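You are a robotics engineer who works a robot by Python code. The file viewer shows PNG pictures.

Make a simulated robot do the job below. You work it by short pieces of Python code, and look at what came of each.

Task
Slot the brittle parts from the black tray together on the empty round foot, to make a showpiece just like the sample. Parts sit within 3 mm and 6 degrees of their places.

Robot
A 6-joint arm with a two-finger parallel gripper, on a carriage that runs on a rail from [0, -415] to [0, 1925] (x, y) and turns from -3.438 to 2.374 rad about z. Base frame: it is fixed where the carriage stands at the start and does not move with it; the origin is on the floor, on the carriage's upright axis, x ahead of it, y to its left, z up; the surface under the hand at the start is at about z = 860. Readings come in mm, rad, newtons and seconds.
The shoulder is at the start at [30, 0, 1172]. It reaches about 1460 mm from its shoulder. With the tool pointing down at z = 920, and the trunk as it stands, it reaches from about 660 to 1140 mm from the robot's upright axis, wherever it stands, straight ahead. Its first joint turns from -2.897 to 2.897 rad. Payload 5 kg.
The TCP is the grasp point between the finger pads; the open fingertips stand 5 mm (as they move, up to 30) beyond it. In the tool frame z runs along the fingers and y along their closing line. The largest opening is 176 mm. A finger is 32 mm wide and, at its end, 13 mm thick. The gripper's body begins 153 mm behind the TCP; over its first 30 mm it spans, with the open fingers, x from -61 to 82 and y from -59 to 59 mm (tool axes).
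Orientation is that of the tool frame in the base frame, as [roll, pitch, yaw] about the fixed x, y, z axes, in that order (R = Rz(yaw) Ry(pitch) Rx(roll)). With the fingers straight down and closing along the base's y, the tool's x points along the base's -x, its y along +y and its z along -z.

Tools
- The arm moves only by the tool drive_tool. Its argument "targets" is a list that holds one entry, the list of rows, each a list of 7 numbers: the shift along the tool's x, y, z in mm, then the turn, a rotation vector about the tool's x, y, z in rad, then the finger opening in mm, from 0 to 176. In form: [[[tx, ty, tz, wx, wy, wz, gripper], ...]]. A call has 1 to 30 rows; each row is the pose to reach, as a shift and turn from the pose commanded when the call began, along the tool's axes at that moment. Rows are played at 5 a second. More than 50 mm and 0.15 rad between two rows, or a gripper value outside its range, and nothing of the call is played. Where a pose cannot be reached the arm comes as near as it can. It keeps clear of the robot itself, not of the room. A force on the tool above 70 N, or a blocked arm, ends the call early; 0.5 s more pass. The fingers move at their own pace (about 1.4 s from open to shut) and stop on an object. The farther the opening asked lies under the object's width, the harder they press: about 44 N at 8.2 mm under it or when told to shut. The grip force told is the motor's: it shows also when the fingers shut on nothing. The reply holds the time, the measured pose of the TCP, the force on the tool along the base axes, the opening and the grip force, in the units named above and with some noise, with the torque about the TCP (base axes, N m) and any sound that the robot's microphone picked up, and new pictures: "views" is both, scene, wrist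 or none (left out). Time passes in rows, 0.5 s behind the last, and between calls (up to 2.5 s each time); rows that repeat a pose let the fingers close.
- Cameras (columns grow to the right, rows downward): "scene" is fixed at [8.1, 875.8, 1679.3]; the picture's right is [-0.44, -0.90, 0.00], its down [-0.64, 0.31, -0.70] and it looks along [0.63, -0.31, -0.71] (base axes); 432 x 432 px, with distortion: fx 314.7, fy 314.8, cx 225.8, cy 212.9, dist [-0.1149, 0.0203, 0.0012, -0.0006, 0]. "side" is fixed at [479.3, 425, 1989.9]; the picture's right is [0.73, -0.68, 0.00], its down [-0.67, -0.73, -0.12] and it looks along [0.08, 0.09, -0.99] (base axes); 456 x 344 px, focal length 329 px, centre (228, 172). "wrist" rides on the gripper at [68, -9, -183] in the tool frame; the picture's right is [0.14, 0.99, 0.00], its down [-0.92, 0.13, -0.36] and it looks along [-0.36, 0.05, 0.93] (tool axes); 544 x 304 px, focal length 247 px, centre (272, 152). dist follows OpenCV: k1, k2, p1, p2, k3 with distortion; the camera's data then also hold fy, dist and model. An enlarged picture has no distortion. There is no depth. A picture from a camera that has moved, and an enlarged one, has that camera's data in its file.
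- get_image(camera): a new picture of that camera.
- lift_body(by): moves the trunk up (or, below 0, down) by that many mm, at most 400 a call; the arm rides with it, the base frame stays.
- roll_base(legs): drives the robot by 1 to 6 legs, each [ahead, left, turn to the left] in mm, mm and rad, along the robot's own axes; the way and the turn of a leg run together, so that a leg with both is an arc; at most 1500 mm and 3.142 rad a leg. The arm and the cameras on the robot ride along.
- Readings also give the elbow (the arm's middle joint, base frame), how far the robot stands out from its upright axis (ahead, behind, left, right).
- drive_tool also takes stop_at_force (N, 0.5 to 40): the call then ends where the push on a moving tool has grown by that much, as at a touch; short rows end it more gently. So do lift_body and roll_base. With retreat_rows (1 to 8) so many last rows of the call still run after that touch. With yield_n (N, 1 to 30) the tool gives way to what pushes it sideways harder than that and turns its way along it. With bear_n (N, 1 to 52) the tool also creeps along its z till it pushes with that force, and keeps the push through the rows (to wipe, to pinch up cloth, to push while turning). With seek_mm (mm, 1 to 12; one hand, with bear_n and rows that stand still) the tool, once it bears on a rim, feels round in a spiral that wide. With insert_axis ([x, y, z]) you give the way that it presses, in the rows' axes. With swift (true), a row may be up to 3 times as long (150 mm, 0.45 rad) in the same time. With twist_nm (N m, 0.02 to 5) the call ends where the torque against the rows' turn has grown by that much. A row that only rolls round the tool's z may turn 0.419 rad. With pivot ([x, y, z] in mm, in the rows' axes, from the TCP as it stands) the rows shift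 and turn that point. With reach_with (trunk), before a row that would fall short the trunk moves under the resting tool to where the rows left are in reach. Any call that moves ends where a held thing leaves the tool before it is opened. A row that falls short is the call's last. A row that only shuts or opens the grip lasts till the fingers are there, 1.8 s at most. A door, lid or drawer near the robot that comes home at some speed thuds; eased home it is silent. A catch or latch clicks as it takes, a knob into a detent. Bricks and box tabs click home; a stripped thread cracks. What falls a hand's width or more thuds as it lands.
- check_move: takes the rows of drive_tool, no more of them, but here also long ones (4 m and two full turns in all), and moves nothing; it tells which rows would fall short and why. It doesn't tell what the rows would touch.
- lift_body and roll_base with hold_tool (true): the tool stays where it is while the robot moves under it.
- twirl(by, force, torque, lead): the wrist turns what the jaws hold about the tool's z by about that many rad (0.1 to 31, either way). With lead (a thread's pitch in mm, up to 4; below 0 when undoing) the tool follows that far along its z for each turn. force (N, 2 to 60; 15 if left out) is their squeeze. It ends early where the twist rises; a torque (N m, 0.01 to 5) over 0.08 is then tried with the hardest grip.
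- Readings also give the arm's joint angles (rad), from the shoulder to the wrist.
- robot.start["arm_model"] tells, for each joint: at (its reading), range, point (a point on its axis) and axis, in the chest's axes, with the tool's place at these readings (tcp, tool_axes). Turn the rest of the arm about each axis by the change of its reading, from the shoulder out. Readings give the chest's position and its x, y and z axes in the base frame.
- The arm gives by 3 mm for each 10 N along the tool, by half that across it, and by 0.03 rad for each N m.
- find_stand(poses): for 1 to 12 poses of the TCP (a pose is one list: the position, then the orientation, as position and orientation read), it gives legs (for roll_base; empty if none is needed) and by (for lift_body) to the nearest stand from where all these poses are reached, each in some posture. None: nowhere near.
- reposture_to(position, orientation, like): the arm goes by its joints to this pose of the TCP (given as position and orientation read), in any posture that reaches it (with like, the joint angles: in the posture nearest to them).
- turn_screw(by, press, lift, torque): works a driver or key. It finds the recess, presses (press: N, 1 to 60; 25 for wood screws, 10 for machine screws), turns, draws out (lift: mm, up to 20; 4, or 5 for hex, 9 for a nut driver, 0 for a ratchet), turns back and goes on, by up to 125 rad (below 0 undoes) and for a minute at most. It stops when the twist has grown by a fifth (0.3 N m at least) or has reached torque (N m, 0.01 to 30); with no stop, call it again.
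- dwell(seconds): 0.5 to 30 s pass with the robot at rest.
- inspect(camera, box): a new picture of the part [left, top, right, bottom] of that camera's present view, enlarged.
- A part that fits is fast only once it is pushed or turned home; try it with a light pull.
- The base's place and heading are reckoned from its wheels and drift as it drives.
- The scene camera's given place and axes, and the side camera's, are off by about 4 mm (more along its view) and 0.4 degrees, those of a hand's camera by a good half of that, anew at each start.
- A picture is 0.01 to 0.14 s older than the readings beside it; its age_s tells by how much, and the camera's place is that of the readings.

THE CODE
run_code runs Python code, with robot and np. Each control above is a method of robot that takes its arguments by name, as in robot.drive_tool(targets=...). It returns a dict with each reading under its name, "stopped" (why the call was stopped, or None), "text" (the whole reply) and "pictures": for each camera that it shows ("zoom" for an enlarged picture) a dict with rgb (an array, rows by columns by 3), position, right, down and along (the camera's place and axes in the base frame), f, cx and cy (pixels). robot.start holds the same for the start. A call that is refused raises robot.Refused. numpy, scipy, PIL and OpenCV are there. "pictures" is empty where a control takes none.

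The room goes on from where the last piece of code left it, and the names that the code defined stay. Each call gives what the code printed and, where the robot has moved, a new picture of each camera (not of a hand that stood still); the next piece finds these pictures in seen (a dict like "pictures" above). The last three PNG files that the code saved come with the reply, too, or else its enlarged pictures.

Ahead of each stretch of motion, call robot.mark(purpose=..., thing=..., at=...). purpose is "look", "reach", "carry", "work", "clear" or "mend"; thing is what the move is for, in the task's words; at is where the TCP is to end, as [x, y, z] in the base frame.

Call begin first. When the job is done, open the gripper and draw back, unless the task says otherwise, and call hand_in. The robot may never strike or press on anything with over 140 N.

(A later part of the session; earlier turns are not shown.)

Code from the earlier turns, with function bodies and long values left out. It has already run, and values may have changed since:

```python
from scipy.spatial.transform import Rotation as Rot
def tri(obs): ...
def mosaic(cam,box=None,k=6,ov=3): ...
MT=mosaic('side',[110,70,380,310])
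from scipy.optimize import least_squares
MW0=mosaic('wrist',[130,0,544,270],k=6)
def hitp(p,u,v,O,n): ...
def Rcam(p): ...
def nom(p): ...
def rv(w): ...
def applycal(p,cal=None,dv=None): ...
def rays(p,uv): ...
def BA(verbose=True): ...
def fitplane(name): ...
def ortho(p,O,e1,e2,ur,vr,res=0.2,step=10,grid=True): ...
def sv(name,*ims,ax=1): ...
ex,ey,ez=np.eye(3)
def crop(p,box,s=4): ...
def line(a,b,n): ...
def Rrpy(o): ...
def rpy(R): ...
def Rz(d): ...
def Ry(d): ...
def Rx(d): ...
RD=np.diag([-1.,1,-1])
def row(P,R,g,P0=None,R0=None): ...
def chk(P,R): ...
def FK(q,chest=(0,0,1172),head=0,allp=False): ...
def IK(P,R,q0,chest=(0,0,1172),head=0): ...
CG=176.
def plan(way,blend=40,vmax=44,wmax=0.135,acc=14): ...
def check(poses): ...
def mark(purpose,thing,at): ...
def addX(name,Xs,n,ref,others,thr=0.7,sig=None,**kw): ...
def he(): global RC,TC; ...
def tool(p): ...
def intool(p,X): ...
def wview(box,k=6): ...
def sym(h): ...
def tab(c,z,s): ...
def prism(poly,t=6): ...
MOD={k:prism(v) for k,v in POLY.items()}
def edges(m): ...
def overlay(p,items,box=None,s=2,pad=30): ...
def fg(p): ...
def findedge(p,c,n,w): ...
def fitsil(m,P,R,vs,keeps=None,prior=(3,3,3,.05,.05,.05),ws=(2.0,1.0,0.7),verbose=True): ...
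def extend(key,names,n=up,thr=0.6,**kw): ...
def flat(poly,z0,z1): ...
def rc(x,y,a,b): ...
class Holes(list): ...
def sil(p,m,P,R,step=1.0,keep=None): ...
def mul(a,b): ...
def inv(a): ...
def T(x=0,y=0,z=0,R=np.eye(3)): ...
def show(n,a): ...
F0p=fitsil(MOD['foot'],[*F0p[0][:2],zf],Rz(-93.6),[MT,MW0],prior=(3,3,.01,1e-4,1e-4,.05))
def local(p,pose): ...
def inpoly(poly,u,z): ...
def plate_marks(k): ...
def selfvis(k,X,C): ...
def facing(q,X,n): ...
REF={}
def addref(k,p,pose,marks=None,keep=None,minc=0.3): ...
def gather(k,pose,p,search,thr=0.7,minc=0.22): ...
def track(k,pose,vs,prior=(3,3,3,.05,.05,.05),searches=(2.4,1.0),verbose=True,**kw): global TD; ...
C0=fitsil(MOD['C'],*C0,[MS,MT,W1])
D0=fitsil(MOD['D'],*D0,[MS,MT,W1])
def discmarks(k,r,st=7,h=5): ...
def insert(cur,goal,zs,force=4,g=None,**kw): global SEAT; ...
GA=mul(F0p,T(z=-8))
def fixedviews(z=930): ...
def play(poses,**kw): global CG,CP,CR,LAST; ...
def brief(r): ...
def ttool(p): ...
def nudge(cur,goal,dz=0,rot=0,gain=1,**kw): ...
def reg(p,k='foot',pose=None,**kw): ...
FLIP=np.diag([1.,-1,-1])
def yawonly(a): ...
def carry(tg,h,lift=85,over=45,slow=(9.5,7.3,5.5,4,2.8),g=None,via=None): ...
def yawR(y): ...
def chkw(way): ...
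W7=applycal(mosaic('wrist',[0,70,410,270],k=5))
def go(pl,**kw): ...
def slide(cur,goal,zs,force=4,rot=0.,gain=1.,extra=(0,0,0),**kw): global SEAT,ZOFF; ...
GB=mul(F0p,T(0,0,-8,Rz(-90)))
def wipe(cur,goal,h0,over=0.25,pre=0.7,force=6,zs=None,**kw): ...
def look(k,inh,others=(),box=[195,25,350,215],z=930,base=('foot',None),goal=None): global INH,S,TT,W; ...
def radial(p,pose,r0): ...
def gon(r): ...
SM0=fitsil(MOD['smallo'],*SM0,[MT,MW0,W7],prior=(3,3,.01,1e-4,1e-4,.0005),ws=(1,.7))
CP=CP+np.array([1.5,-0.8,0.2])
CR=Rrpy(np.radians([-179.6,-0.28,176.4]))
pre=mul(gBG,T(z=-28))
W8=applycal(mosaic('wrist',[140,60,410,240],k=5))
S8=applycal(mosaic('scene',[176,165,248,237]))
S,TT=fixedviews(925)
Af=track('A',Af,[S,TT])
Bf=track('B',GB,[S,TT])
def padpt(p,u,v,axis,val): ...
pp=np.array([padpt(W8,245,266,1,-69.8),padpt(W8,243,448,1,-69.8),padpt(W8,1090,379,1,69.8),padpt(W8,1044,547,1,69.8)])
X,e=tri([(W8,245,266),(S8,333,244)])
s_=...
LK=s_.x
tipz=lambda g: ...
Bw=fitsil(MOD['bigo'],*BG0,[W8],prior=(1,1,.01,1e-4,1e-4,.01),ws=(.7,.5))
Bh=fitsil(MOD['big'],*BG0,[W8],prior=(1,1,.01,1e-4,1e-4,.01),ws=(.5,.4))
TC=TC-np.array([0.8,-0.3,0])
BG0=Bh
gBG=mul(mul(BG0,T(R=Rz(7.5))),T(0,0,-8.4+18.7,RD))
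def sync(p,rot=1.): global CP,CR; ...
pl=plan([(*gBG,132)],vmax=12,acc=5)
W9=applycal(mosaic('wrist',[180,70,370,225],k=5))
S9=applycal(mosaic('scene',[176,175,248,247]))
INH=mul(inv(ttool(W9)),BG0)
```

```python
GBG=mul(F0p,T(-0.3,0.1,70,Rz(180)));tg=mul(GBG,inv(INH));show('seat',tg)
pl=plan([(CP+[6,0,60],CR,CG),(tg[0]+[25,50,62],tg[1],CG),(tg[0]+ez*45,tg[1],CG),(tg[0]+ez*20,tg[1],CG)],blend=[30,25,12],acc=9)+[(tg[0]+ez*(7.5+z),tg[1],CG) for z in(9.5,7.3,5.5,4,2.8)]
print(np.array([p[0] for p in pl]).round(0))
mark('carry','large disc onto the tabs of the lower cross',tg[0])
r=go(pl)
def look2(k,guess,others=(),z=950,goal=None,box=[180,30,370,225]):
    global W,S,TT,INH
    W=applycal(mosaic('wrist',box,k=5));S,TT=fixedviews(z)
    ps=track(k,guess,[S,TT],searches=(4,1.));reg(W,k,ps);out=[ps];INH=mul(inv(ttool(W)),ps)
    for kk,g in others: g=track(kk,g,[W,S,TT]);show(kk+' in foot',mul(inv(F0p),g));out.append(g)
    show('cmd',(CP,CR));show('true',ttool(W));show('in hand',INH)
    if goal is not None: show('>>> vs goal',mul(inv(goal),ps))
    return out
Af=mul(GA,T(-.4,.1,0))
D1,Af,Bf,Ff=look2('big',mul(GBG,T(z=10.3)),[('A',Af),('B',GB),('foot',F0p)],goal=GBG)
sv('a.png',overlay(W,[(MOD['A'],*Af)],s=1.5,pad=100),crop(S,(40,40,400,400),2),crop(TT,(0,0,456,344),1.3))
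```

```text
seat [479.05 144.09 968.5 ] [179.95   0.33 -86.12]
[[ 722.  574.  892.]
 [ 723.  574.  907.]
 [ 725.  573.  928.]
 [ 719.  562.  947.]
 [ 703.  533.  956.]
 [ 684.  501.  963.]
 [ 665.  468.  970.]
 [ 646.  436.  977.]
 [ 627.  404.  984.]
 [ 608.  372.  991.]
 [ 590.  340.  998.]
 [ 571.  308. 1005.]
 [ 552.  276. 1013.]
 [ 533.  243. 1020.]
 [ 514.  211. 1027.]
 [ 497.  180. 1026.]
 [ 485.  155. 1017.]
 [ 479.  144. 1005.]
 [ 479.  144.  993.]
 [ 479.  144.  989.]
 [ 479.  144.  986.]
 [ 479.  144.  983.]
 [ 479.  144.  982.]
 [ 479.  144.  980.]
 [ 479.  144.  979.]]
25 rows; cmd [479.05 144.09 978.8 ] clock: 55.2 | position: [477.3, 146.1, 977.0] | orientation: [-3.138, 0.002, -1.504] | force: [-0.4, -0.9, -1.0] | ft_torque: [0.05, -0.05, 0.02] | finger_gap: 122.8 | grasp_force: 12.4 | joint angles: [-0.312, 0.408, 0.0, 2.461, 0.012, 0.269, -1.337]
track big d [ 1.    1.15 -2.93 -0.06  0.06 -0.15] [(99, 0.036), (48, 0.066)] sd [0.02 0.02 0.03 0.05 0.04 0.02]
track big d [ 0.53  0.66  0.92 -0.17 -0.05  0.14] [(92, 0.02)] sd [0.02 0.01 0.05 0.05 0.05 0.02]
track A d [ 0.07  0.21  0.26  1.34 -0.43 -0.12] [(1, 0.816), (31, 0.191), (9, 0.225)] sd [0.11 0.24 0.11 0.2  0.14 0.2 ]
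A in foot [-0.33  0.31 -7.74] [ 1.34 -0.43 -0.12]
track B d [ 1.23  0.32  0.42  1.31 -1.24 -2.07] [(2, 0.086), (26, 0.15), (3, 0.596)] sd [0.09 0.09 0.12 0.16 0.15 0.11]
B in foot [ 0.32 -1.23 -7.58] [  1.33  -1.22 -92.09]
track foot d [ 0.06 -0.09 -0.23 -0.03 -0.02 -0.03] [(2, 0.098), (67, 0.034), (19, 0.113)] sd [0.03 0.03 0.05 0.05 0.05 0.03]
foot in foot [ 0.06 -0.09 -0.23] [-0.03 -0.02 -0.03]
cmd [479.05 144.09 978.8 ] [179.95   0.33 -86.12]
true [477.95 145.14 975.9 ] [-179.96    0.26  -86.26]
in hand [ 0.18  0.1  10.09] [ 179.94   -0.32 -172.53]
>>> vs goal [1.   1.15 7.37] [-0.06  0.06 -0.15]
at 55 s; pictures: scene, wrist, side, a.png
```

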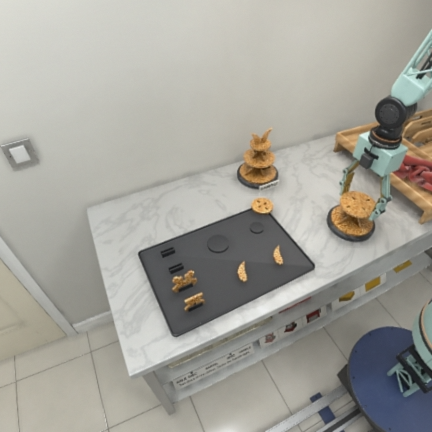

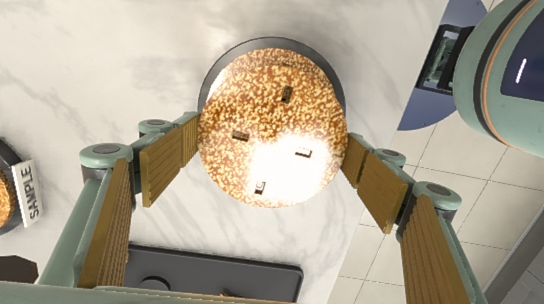

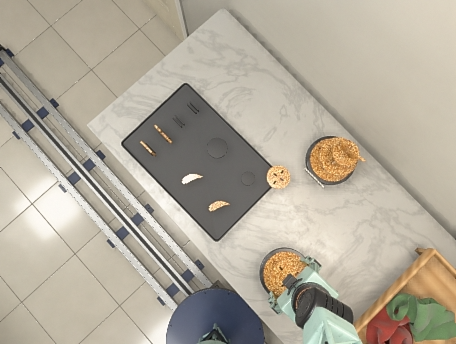

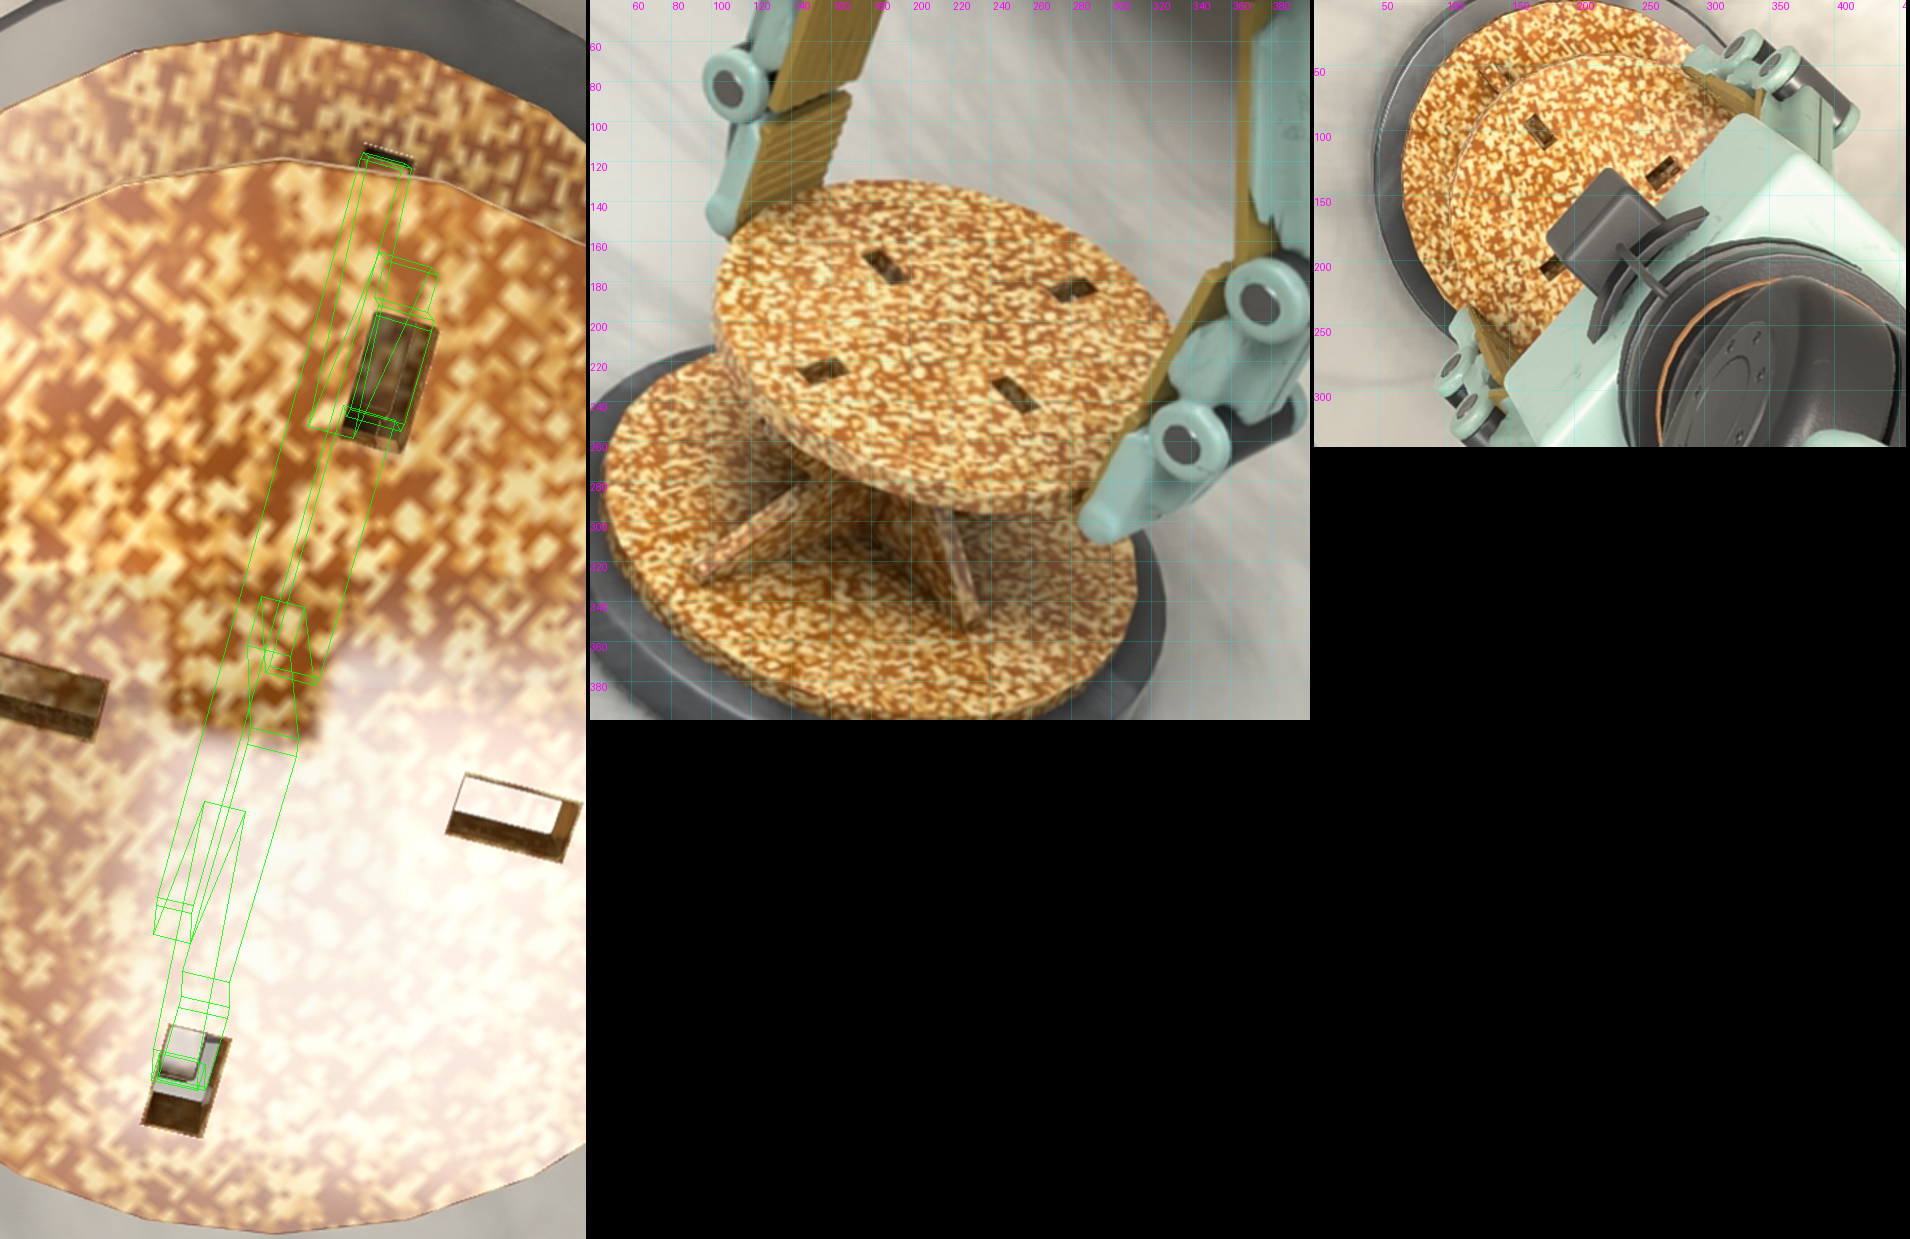

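```python
def PR(p,o): return np.array(p,float),Rrpy(np.radians(o))
Dsync=mul(ttool(W8),inv(pre))
OBS=[[mul(Dsync,PR([502.33,143.38,955.36],[-179.6,-0.28,176.4])),mul(PR([502.5,143.3,955.52],[-179.65,-0.25,176.4]),T(.8,-.3,0)),0],[ttool(W8),ttool(W8),0],[gBG,mul(T(0.1,0.6,0),ttool(W9)),0]];SEG=0
def resync(p=None,apply=True):
    global CP,CR
    if p is not None: OBS.append([(CP.copy(),CR.copy()),ttool(p),SEG])
    segs=sorted({o[2] for o in OBS})
    def f(x):
        Rw=rv(x[:3]);return np.concatenate([np.r_[(Rw@(c[0]-CP)+CP+x[3+3*segs.index(s):][:3]-t[0])/.8,Rot.from_matrix(Rw@c[1]@t[1].T).as_rotvec()/.005] for c,t,s in OBS])
    s=least_squares(f,np.zeros(3+3*len(segs)));x=s.x;Rw=rv(x[:3]);D=(CP+x[-3:]-Rw@CP,Rw)
    print('resync',np.degrees(x[:3]).round(2),x[-3:].round(2),'last res',(s.fun[-6:]*[.8,.8,.8,.286,.286,.286]).round(2))
    if apply:
        for o in OBS: o[0]=mul(D,o[0])
        CP,CR=mul(D,(CP,CR))
    return (s.fun.reshape(-1,6)*[.8,.8,.8,.286,.286,.286]).round(2)
print(resync(W))
def boost(im):
    x=im.astype(np.float32)/255;return (np.clip(x,0,1)**0.55*255).astype(np.uint8)
def holeviews(p,pose,xs,z=-8,w=(10,7)):
    out=[]
    for x,y in xs:
        O=pose[0]+pose[1]@np.array([x,y,z]);out.append(boost(ortho(p,O,pose[1][:,0],pose[1][:,1],(-w[0],w[0]),(-w[1],w[1]),.03,1,grid=False)))
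    return out
sv('a.png',*holeviews(W,D1,[(-42,0),(42,0)]));sv('b.png',overlay(S,[(MOD['A'],*Af)],box=(80,250,300,370),s=5),overlay(S,[(MOD['A'],*mul(GA,T(-.4,.1,0)))],box=(80,250,300,370),s=5),ax=0)
```

```text
resync [ 0.12 -0.26 -0.12] [-1.03  0.74 -2.33] last res [ 0.07 -0.31  0.58  0.19 -0.16  0.02]
[[-0.27  0.03 -0.16  0.03  0.13  0.21]
 [ 0.16  0.36 -0.33  0.12 -0.26 -0.12]
 [ 0.04 -0.08 -0.08  0.02  0.07 -0.07]
 [ 0.07 -0.31  0.58  0.19 -0.16  0.02]]
at 55 s; pictures: a.png, b.png
```

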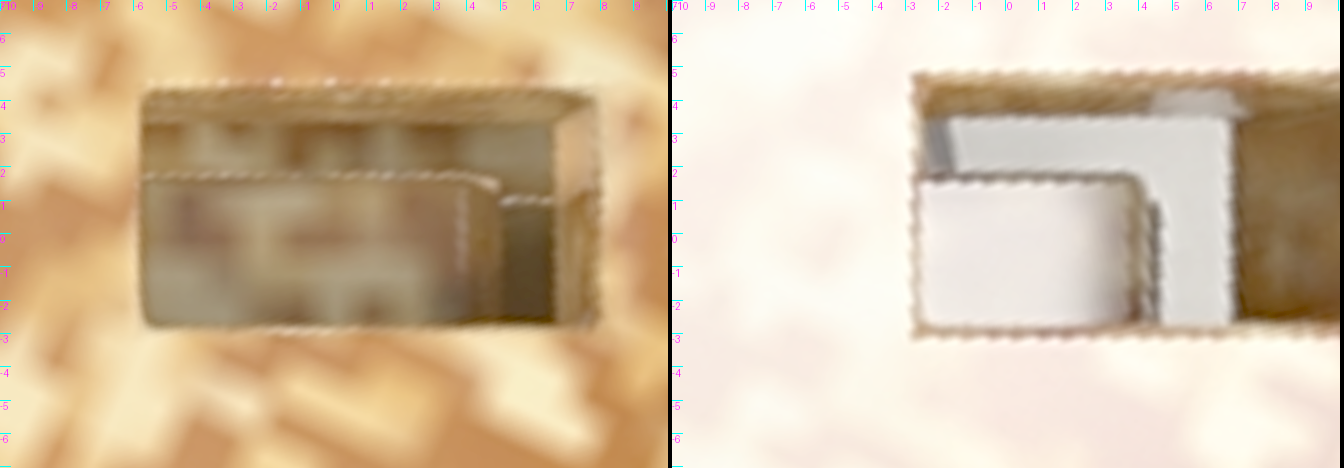

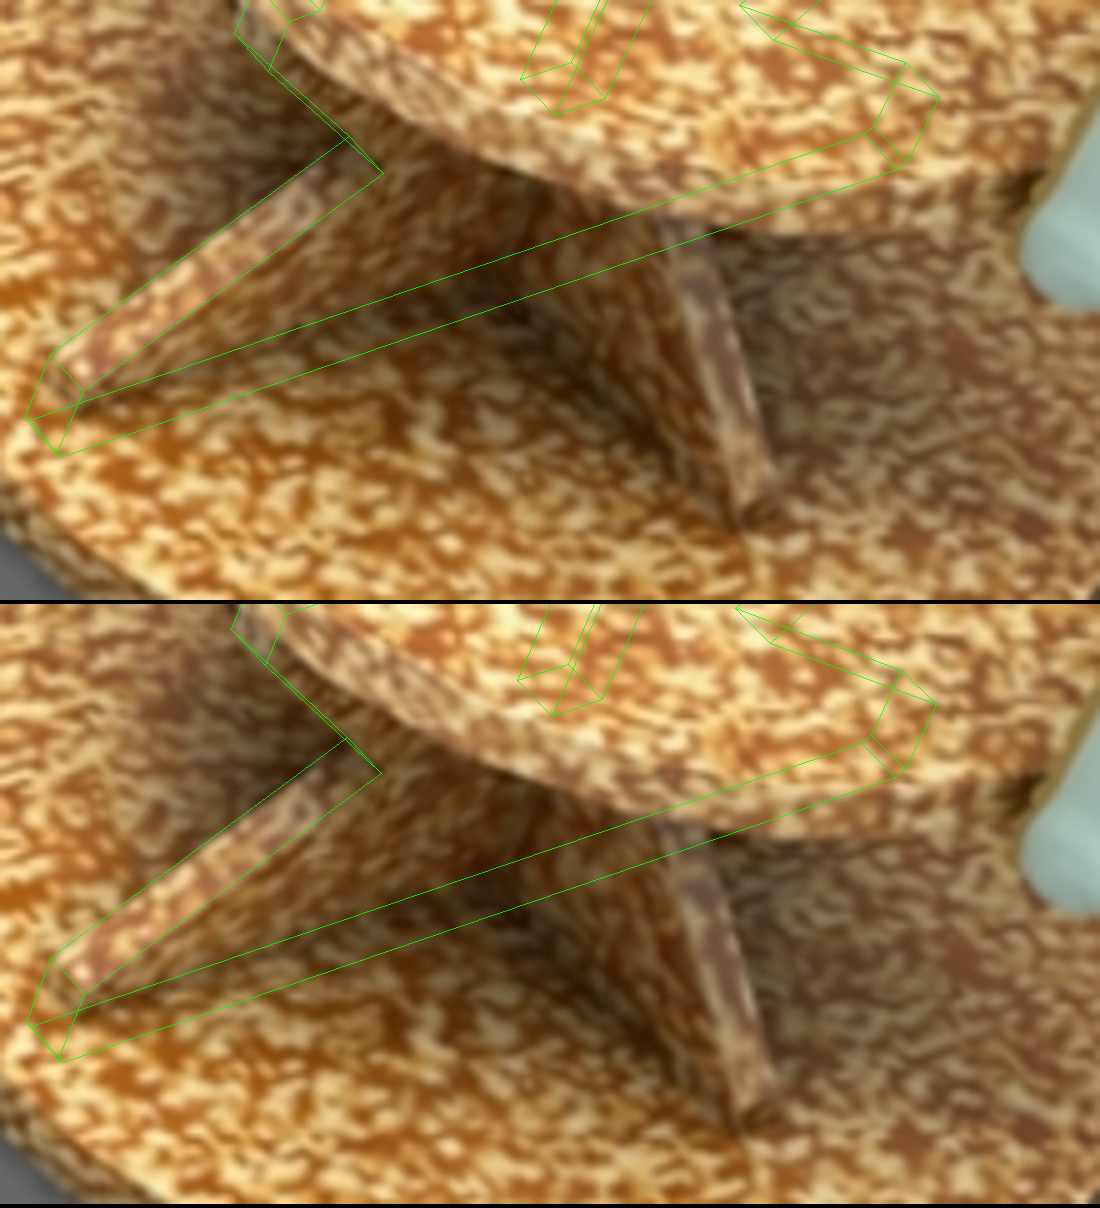

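```python
Af=mul(GA,T(-.3,.1,0))
r=slide(D1,GBG,[7.6,7.5,7.4],gain=0.9,force=3)
D2,=look2('big',mul(GBG,T(z=7.4)),goal=GBG)
sv('a.png',*holeviews(W,D2,[(-42,0),(42,0)]))
```

```text
3 rows; cmd [479.   143.87 976.5 ] clock: 56.0 | position: [477.4, 144.4, 975.2] | orientation: [-3.138, 0.004, -1.504] | force: [0.3, 0.7, -1.0] | ft_torque: [0.0, 0.0, 0.0] | finger_gap: 122.8 | grasp_force: 12.8 | joint angles: [-0.309, 0.41, 0.0, 2.461, 0.014, 0.267, -1.34]
track big d [-0.03  0.35 -0.46 -0.07  0.1  -0.21] [(99, 0.066), (48, 0.193)] sd [0.03 0.02 0.03 0.05 0.04 0.03]
track big d [-0.2   0.91  0.81 -0.16 -0.06  0.06] [(92, 0.018)] sd [0.02 0.01 0.05 0.05 0.05 0.02]
cmd [479.   143.87 976.5 ] [-179.79    0.44  -86.24]
true [478.68 144.07 975.46] [-179.96    0.22  -86.33]
in hand [ 0.18  0.1  10.09] [ 179.94   -0.33 -172.53]
>>> vs goal [-0.03  0.35  6.94] [-0.07  0.1  -0.21]
at 56 s; pictures: scene, wrist, side, a.png
```

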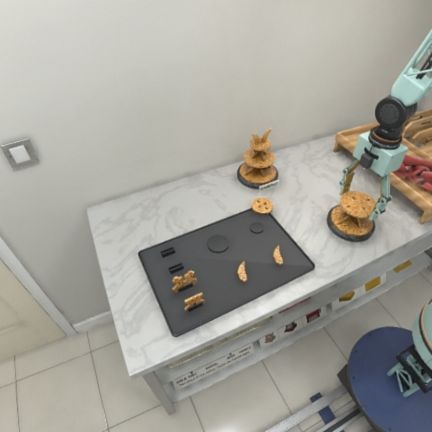

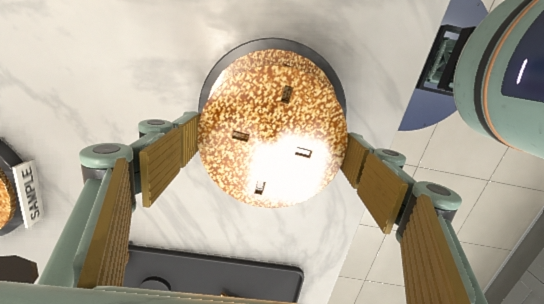

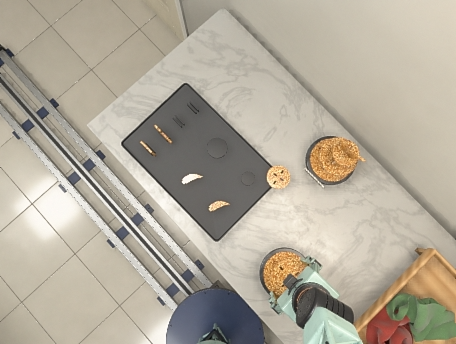

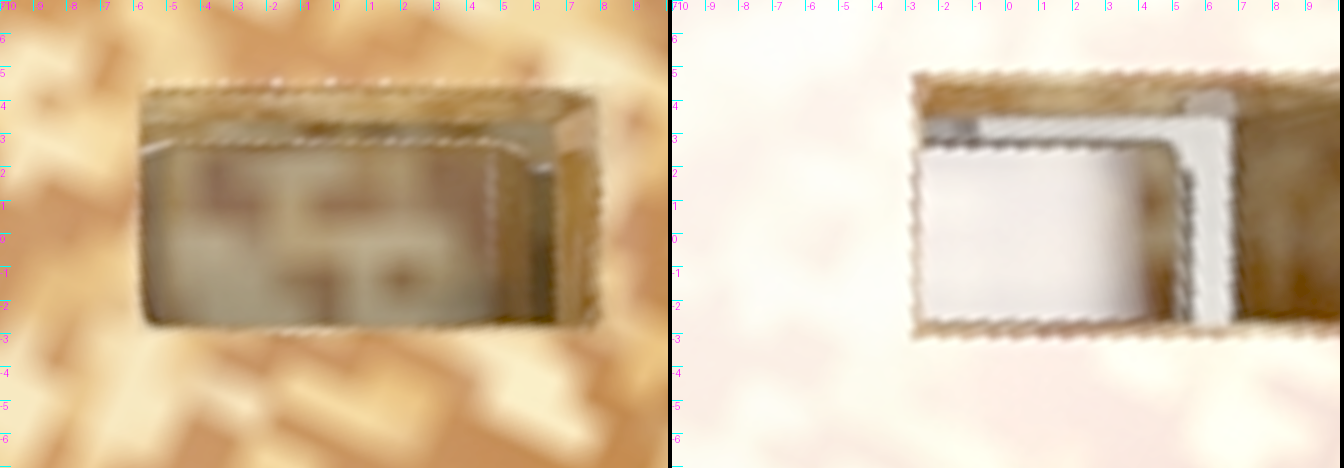

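```python
r=slide(D2,GBG,[6.2,5,3.6,2.2,1.1,.4,0],gain=0.5,force=4)
D3,=look2('big',mul(GBG,T(z=max(0,r['position'][2]-ZOFF))),goal=GBG)
sv('a.png',*holeviews(W,D3,[(-42,0),(42,0)],z=0),crop(S,(40,40,400,400),1.3))
```

```text
7 rows; cmd [479.17 143.87 968.2 ] clock: 58.3 | position: [480.3, 144.3, 968.2] | orientation: [-3.138, 0.002, -1.504] | force: [0.5, 0.4, -1.1] | ft_torque: [-0.01, 0.01, 0.01] | finger_gap: 122.8 | grasp_force: 12.9 | joint angles: [-0.307, 0.424, 0.0, 2.463, 0.014, 0.251, -1.342] | stopped in row 7: the force on the tool changed by as much as was asked; the commanded pose now lies on the row's line, as far along as the tool got
track big d [-0.19 -0.75 -0.15 -0.07  0.05 -0.18] [(99, 0.053), (49, 0.112)] sd [0.02 0.02 0.03 0.05 0.04 0.02]
track big d [ 0.1  -0.22  0.29 -0.18 -0.02  0.08] [(92, 0.019)] sd [0.02 0.01 0.05 0.05 0.05 0.02]
cmd [479.17 143.87 968.2 ] [-179.79    0.44  -86.24]
true [479.77 143.84 968.38] [-179.94    0.25  -86.29]
in hand [ 0.18  0.1  10.09] [ 179.95   -0.31 -172.53]
>>> vs goal [-0.19 -0.75 -0.15] [-0.07  0.05 -0.18]
at 58 s; pictures: scene, wrist, side, a.png
```

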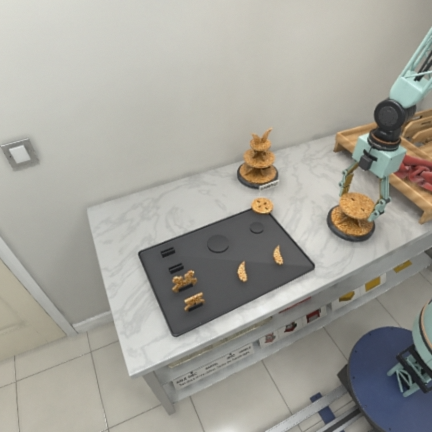

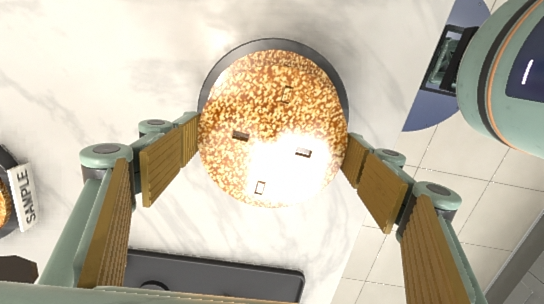

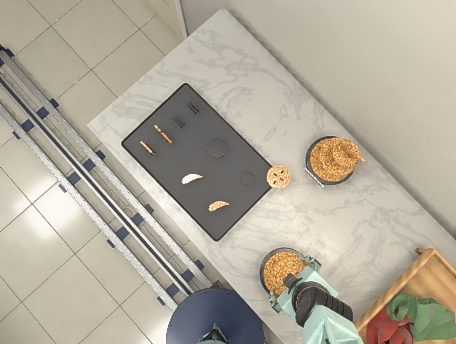

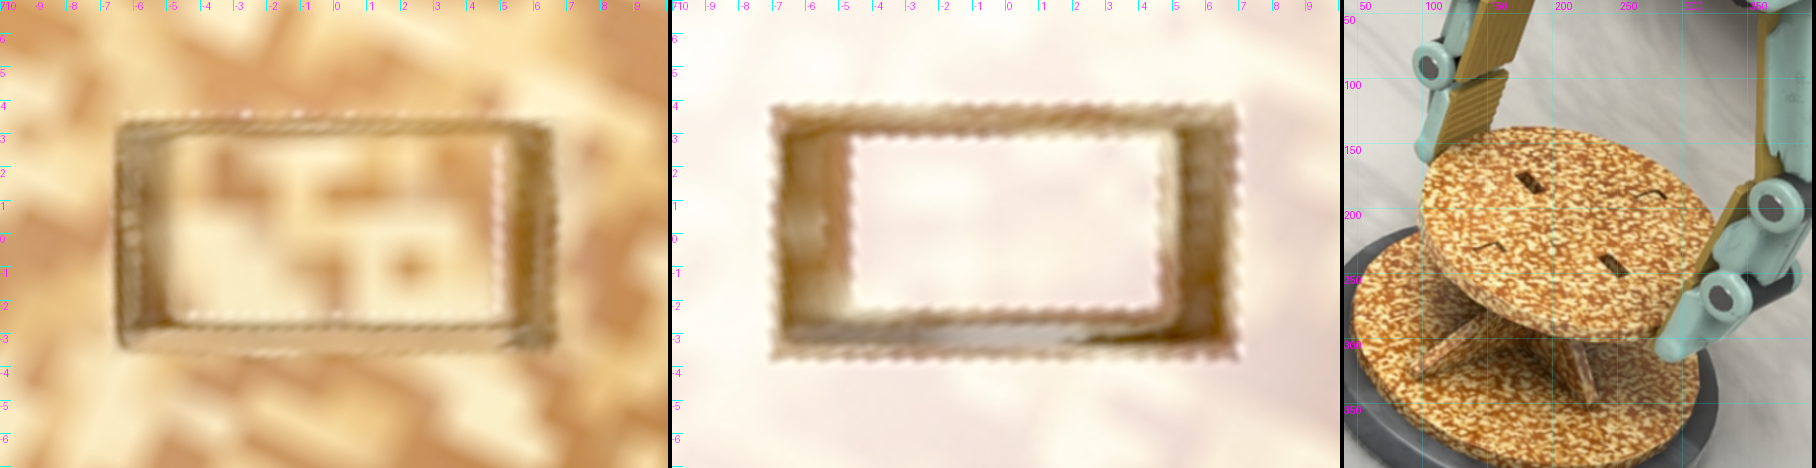

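```python
SEG=1;resync(W)
gC=mul(yawonly(C0),T(0,0,56,FLIP));show('gC',gC)
def route(): return plan([(CP+[0,0,42],CR,140),([530,330,1005],CR,90),(gC[0]+[0,0,75],gC[1],20),(*gC,20)],blend=[20,90,28],acc=10)
assert 'every' in check(route()),check(route())
mark('clear','large disc',CP+[0,0,42])
r=play([(CP,CR,140)])
pl=route()
# keep the fingers wide until they are past the disc
pl=[(p,R,140 if p[1]<215 else float(np.interp(p[1],[215,620],[140,20]))) for p,R,g in pl]
mark('reach','small tabbed plate on the black tray',gC[0])
r=go(pl)
W10=applycal(mosaic('wrist',[225,50,400,200]));S10=applycal(mosaic('scene',[150,245,222,317]));S,TT=fixedviews(950)
reg(W10,'D',D0);show('true',ttool(W10));show('C in tool',mul(inv(ttool(W10)),C0));resync(W10)
BGf=track('big',D3,[S,TT]);show('big',mul(inv(F0p),BGf))
sv('a.png',crop(S,(30,30,400,400),2),overlay(W10,[(MOD['C'],*C0)],s=1.3,pad=120))
```

```text
resync [-0.01  0.01 -0.  ] [ 0.6  -0.04  0.18] last res [ 0.    0.    0.    0.18 -0.13  0.05]
gC [495.59 763.79 928.23] [-180.      0.    -88.09]
1 rows; cmd [479.77 143.84 968.38] clock: 59.1 | position: [480.3, 144.3, 968.2] | orientation: [-3.136, 0.013, -1.504] | force: [0.1, 0.2, 0.4] | mean force: [-0.11, -0.1, -0.05] | ft_torque: [0.0, 0.0, -0.01] | finger_gap: 139.2 | grasp_force: 0.1 | joint angles: [-0.304, 0.422, 0.0, 2.466, 0.04, 0.243, -1.372]
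22 rows; cmd [495.59 763.79 928.23] clock: 64.0 | position: [496.0, 764.7, 928.7] | orientation: [-3.14, 0.004, -1.541] | force: [0.3, 0.1, 0.1] | ft_torque: [0.0, 0.03, -0.04] | finger_gap: 20.7 | grasp_force: 0.1 | joint angles: [-1.023, 0.869, 0.0, 1.471, 0.0, 0.799, -0.578]
track D d [-0.49  0.29 -0.68  0.02  0.02  0.06] [(73, 0.022)] sd [0.09 0.08 0.2  0.07 0.06 0.06]
true [495.27 763.74 929.43] [-179.86    0.05  -88.39]
C in tool [ 0.   -0.18 57.19] [179.9    0.04  -0.29]
resync [ 0.04  0.   -0.  ] [-0.14 -0.01  0.83] last res [ 0.18  0.04 -0.37 -0.01  0.15  0.29]
track big d [-0.09  0.4  -0.13  0.1  -0.03  0.07] [(101, 0.083), (101, 0.091)] sd [0.02 0.01 0.03 0.04 0.04 0.02]
big [-0.02  0.45 69.72] [  0.02   0.02 179.89]
at 64 s; pictures: scene, wrist, side, a.png
```

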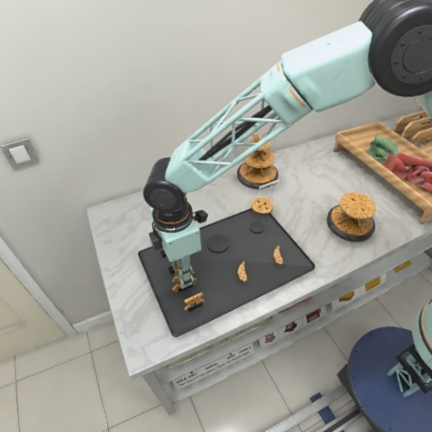

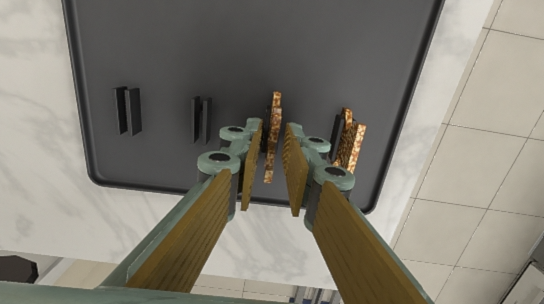

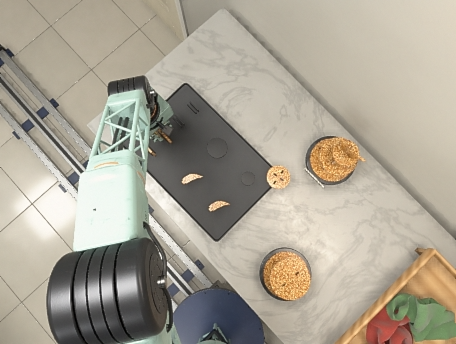

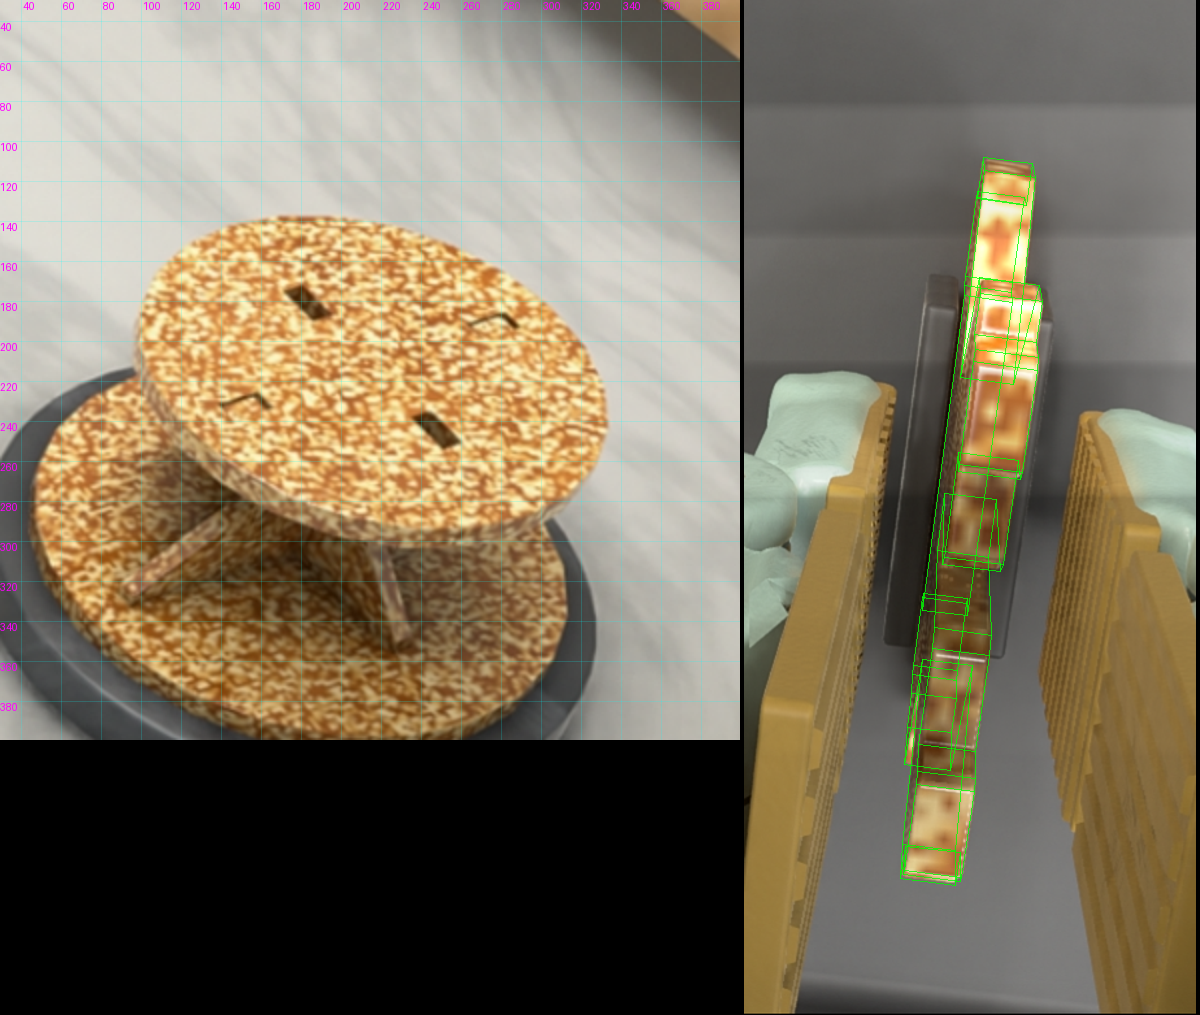

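```python
Cw=fitsil(MOD['C'],*C0,[W10],prior=(.3,.3,.05,.001,.001,.003),ws=(.7,.5));print(addref('C',W10,Cw))
addref('D',W10,D0,keep=lambda X:X[2]>20)
r=play([(CP,CR,3)]);assert r['finger_gap']>4.5
W=applycal(mosaic('wrist',[230,70,321,190]));Ch=track('C',mul(ttool(W),mul(inv(ttool(W10)),Cw)),[W],prior=(1,1,.3,.01,.003,.01));INH=mul(inv(ttool(W)),Ch);show('in hand',INH)
BGf=(np.array([*BGf[0][:2],F0p[0][2]+69.95]),yawonly(BGf)[1])
GC=mul(BGf,T(R=Rz(90)));tg=mul(GC,inv((INH[0]*[1,0.5,1],FLIP)));show('seat',tg)
def approach(tg,h,first,g=None):
    g=CG if g is None else g
    way=first+[(tg[0]+ez*(h+36),tg[1],g),(tg[0]+ez*(h+12.5),tg[1],g)]
    return plan(way,blend=[30]+[80]*(len(first)-1)+[12],acc=9)+[(tg[0]+ez*(h+z),tg[1],g) for z in(9.5,7.3,5.5,4,2.8)]
pl=approach(tg,7.5,[(CP+ez*60,CR,3),([570,360,1040],yawR(-150),3)])
mark('carry','small tabbed plate into the large disc',tg[0])
r=go(pl)
C1=look('C',INH,base=('big',BGf),goal=GC,z=985,box=[195,55,350,205]);resync(W)
it=[(MOD['C'],*C1),(MOD['big'],*BGf)]
sv('a.png',overlay(W,it,s=1.2),overlay(S,it,s=3))
```

```text
fit [495.6  763.82 872.2 ] [  0.16   0.04 -88.19] dil [-0.07] [(159, 0.067)] sd [0.04 0.02 0.05 0.03 0.05 0.03]
21
1 rows; cmd [495.46 763.78 929.06] clock: 64.7 | position: [496.0, 764.8, 928.2] | orientation: [3.141, 0.004, -1.541] | force: [0.6, -0.3, -0.6] | mean force: [0.34, -0.06, -0.01] | ft_torque: [-0.02, -0.02, -0.01] | finger_gap: 6.2 | grasp_force: 42.2 | joint angles: [-1.023, 0.869, 0.0, 1.471, 0.0, 0.799, -0.578]
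track C d [ 0.08 -0.45  0.    0.18 -0.1   0.49] [(24, 0.079)] sd [0.04 0.08 0.2  0.07 0.06 0.1 ]
in hand [ 0.05  0.25 57.22] [-179.81    0.11   -0.68]
seat [ 479.33  143.5  1015.61] [-180.      0.    176.31]
27 rows; cmd [ 479.33  143.5  1025.91] clock: 70.6 | position: [478.9, 144.5, 1026.4] | orientation: [3.139, 0.004, 3.078] | force: [0.1, -0.1, -0.2] | ft_torque: [0.01, -0.02, 0.01] | finger_gap: 6.2 | grasp_force: 42.2 | joint angles: [-0.309, 0.318, 0.0, 2.424, 0.002, 0.396, 0.372]
track big d [ 2.1   0.37  0.95 -0.    0.03 -0.02] [(40, 0.022)] sd [0.02 0.02 0.12 0.11 0.1  0.03]
track C d [ 0.08  0.2   0.67 -0.09  0.07 -0.63] [(25, 0.095), (49, 0.159), (10, 0.132)] sd [0.03 0.04 0.04 0.04 0.04 0.06]
C in foot [ 0.23 -0.21 81.25] [  0.     0.1  -89.99]
cmd [ 479.33  143.5  1025.91] [-180.      0.    176.31]
true [ 478.58  143.27 1026.24] [179.9    0.14 176.37]
in hand [ 0.13  0.06 56.56] [-179.9     0.04   -0.05]
>>> vs goal [ 0.66  0.25 11.3 ] [0.   0.1  0.12]
resync [-0.01 -0.02 -0.01] [-0.3  -0.07  0.13] last res [ 0.44  0.16 -0.2  -0.09  0.12 -0.08]
at 71 s; pictures: scene, wrist, side, a.png
```

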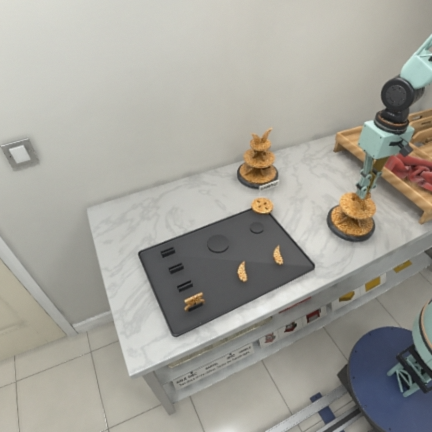

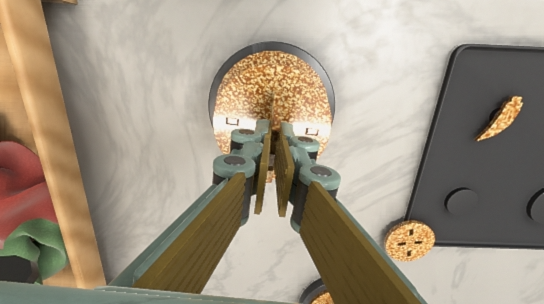

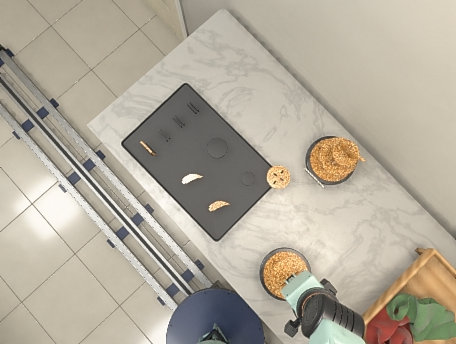

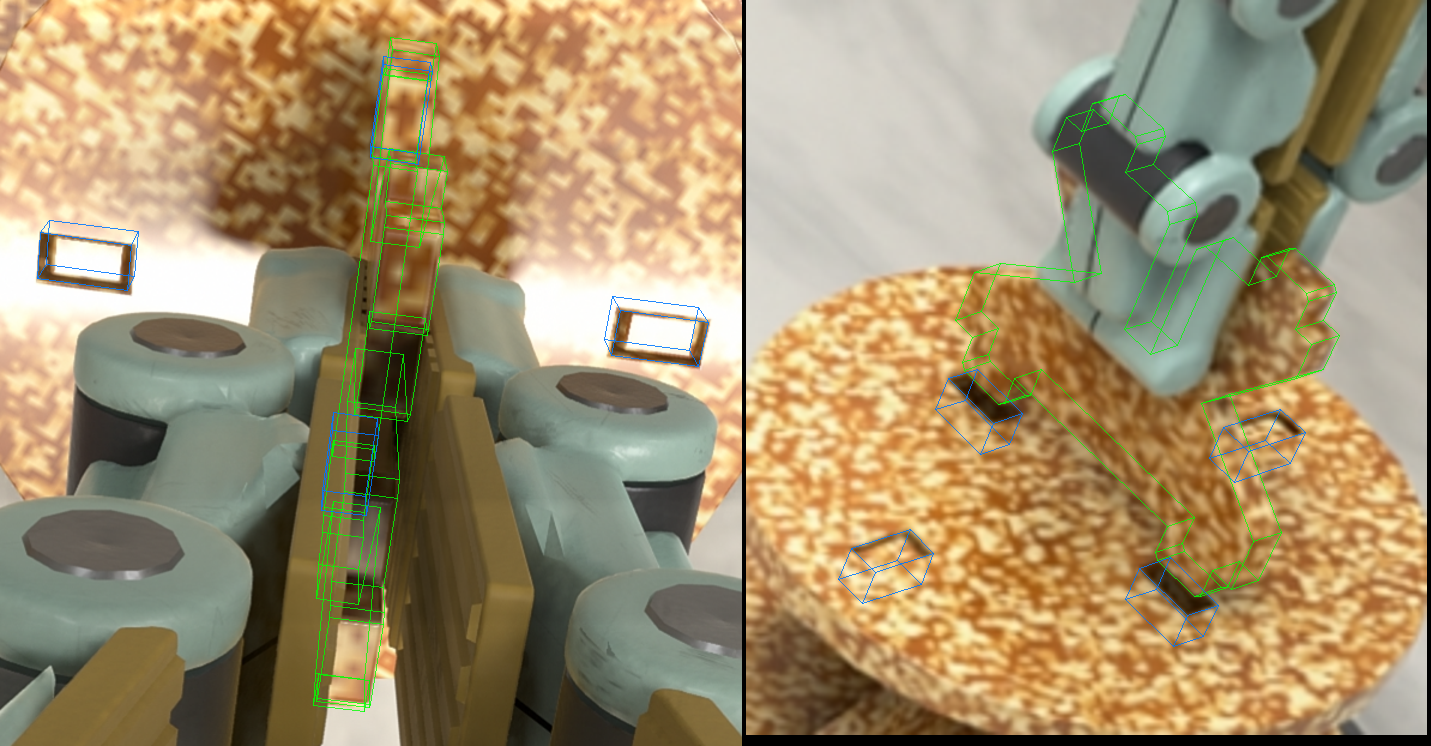

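```python
r=slide(C1,GC,[10,8.8,7.8,6.8,5.6,4.2,2.8,1.6,.7,.2],gain=0.7,force=4)
C2=look('C',INH,base=('big',BGf),goal=GC,z=975,box=[195,55,350,205]);track('big',BGf,[S,TT])
sv('a.png',crop(S,(30,30,400,400),2))
```

```text
10 rows; cmd [ 479.5   143.57 1014.94] clock: 72.8 | position: [478.2, 144.8, 1015.2] | orientation: [3.139, 0.004, 3.078] | force: [0.1, 0.6, -0.2] | ft_torque: [-0.03, -0.05, 0.02] | finger_gap: 6.2 | grasp_force: 41.3 | joint angles: [-0.311, 0.337, 0.0, 2.433, 0.002, 0.367, 0.372]
track big d [ 2.71  0.38  1.15 -0.05  0.08  0.01] [(38, 0.022)] sd [0.02 0.02 0.11 0.1  0.09 0.03]
track C d [-0.11 -0.24 -0.13 -0.16  0.08  0.22] [(27, 0.137), (46, 0.347), (9, 0.146)] sd [0.03 0.04 0.05 0.05 0.04 0.06]
C in foot [-0.1   0.19 70.26] [ -0.21   0.16 -89.82]
cmd [ 479.5   143.57 1014.94] [-180.      0.02  176.3 ]
true [ 478.89  143.29 1015.38] [179.85   0.12 176.33]
in hand [ 0.01  0.29 56.68] [179.94  -0.04  -0.27]
>>> vs goal [ 0.26 -0.08  0.31] [-0.21  0.16  0.29]
track big d [ 0.45 -0.16 -0.09  0.05 -0.01  0.04] [(66, 0.045), (47, 0.058)] sd [0.02 0.02 0.04 0.06 0.06 0.03]
at 73 s; pictures: scene, wrist, side, a.png
```

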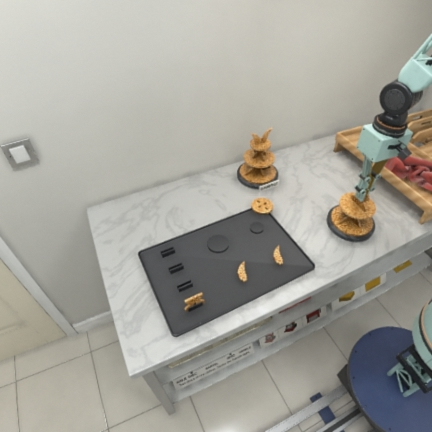

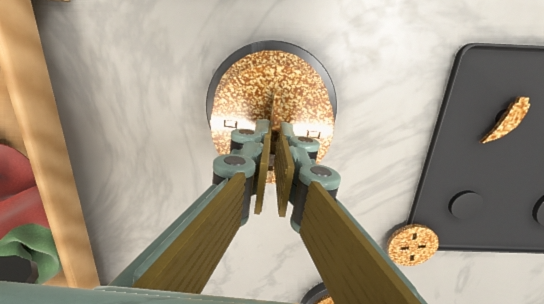

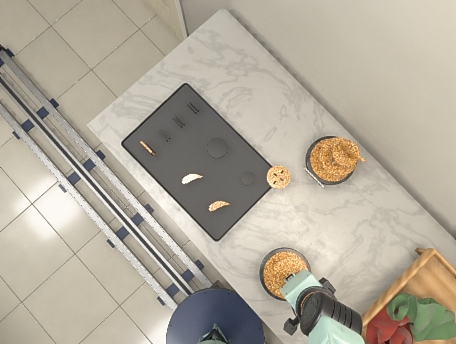

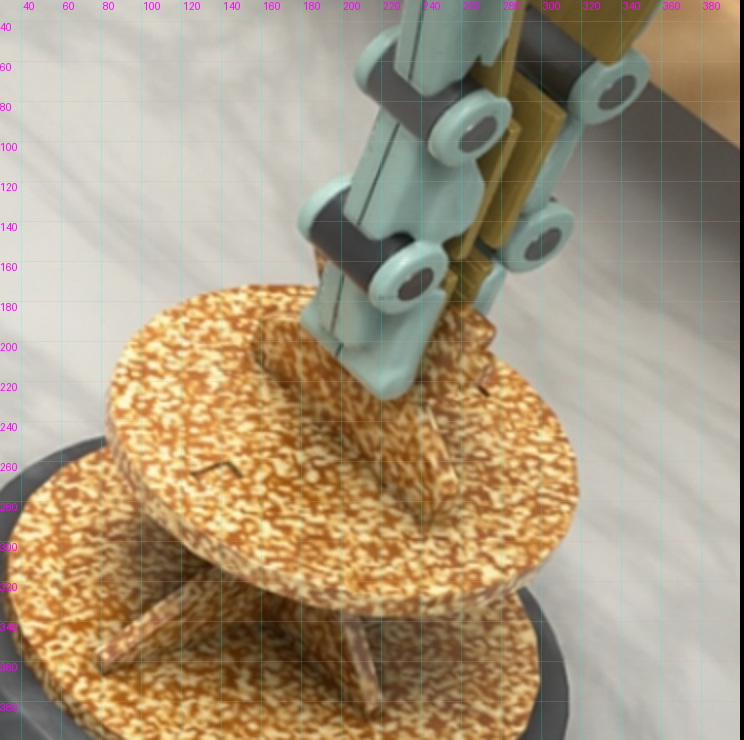

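```python
gD=mul(yawonly(D0),T(-23,0,59.5,FLIP));show('gD',gD)
def route(): return plan([(CP+[0,0,45],CR,20),([560,240,1058],yawR(-172),20),([570,400,1035],yawR(-145),20),(gD[0]+[0,0,60],gD[1],20),(*gD,20)],blend=[16,50,80,25],acc=10)
assert 'every' in check(route()),check(route())
mark('clear','small tabbed plate',CP+[0,0,45])
r=play([(CP,CR,20)])
mark('reach','small slotted plate on the black tray',gD[0])
r=go(route())
W11=applycal(mosaic('wrist',[230,50,321,190]));S11=applycal(mosaic('scene',[160,260,232,332]));S,TT=fixedviews(975)
Dw=track('D',D0,[W11],prior=(2,2,1,.002,.002,.003),searches=(5,1.2));Dw=fitsil(MOD['D'],*Dw,[W11],prior=(.3,.3,.3,.001,.001,.003),ws=(.7,.5));show('D in tool',mul(inv(ttool(W11)),Dw))
BGf=track('big',BGf,[S,TT]);show('big',mul(inv(F0p),BGf));Cf=track('C',GC,[S,TT]);show('C',mul(inv(F0p),Cf))
sv('a.png',crop(S,(30,30,400,400),2),overlay(W11,[(MOD['D'],*Dw)],s=1.3,pad=120))
```

```text
gD [425.   784.48 924.18] [180.     0.   -88.12]
1 rows; cmd [ 479.5   143.57 1014.94] clock: 73.4 | position: [478.0, 144.7, 1015.4] | orientation: [3.139, 0.004, 3.078] | force: [0.3, 0.1, 0.6] | mean force: [-0.07, 0.09, -0.14] | ft_torque: [0.02, 0.0, 0.01] | finger_gap: 20.1 | grasp_force: 0.1 | joint angles: [-0.311, 0.337, 0.0, 2.433, 0.0, 0.368, 0.374]
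23 rows; cmd [425.   784.48 924.18] clock: 78.4 | position: [425.4, 783.6, 924.3] | orientation: [-3.137, 0.001, -1.539] | force: [-0.5, -0.2, -0.4] | ft_torque: [-0.04, -0.02, 0.01] | finger_gap: 20.1 | grasp_force: 0.0 | joint angles: [-1.105, 0.855, 0.0, 1.522, -0.003, 0.764, -0.494]
track D d [-1.03  0.15 -0.85 -0.   -0.02  0.29] [(51, 0.05)] sd [0.13 0.11 0.2  0.11 0.11 0.05]
fit [425.76 762.64 863.47] [  0.04   0.07 -88.02] dil [-0.07] [(116, 0.035)] sd [0.05 0.03 0.2  0.03 0.05 0.04]
D in tool [22.1   0.64 59.66] [179.87  -0.13  -0.09]
track big d [ 0.33  0.08 -0.11  0.03  0.    0.06] [(68, 0.048), (85, 0.047)] sd [0.02 0.01 0.04 0.05 0.05 0.02]
big [-0.35  0.37 69.84] [  0.03   0.   179.95]
track C d [ 0.52 -0.36 -0.09  0.09 -0.04  0.1 ] [(141, 0.124), (137, 0.095)] sd [0.02 0.03 0.03 0.04 0.03 0.03]
C [-0.38 -0.07 69.86] [  0.09  -0.05 -90.  ]
at 78 s; pictures: scene, wrist, side, a.png
```

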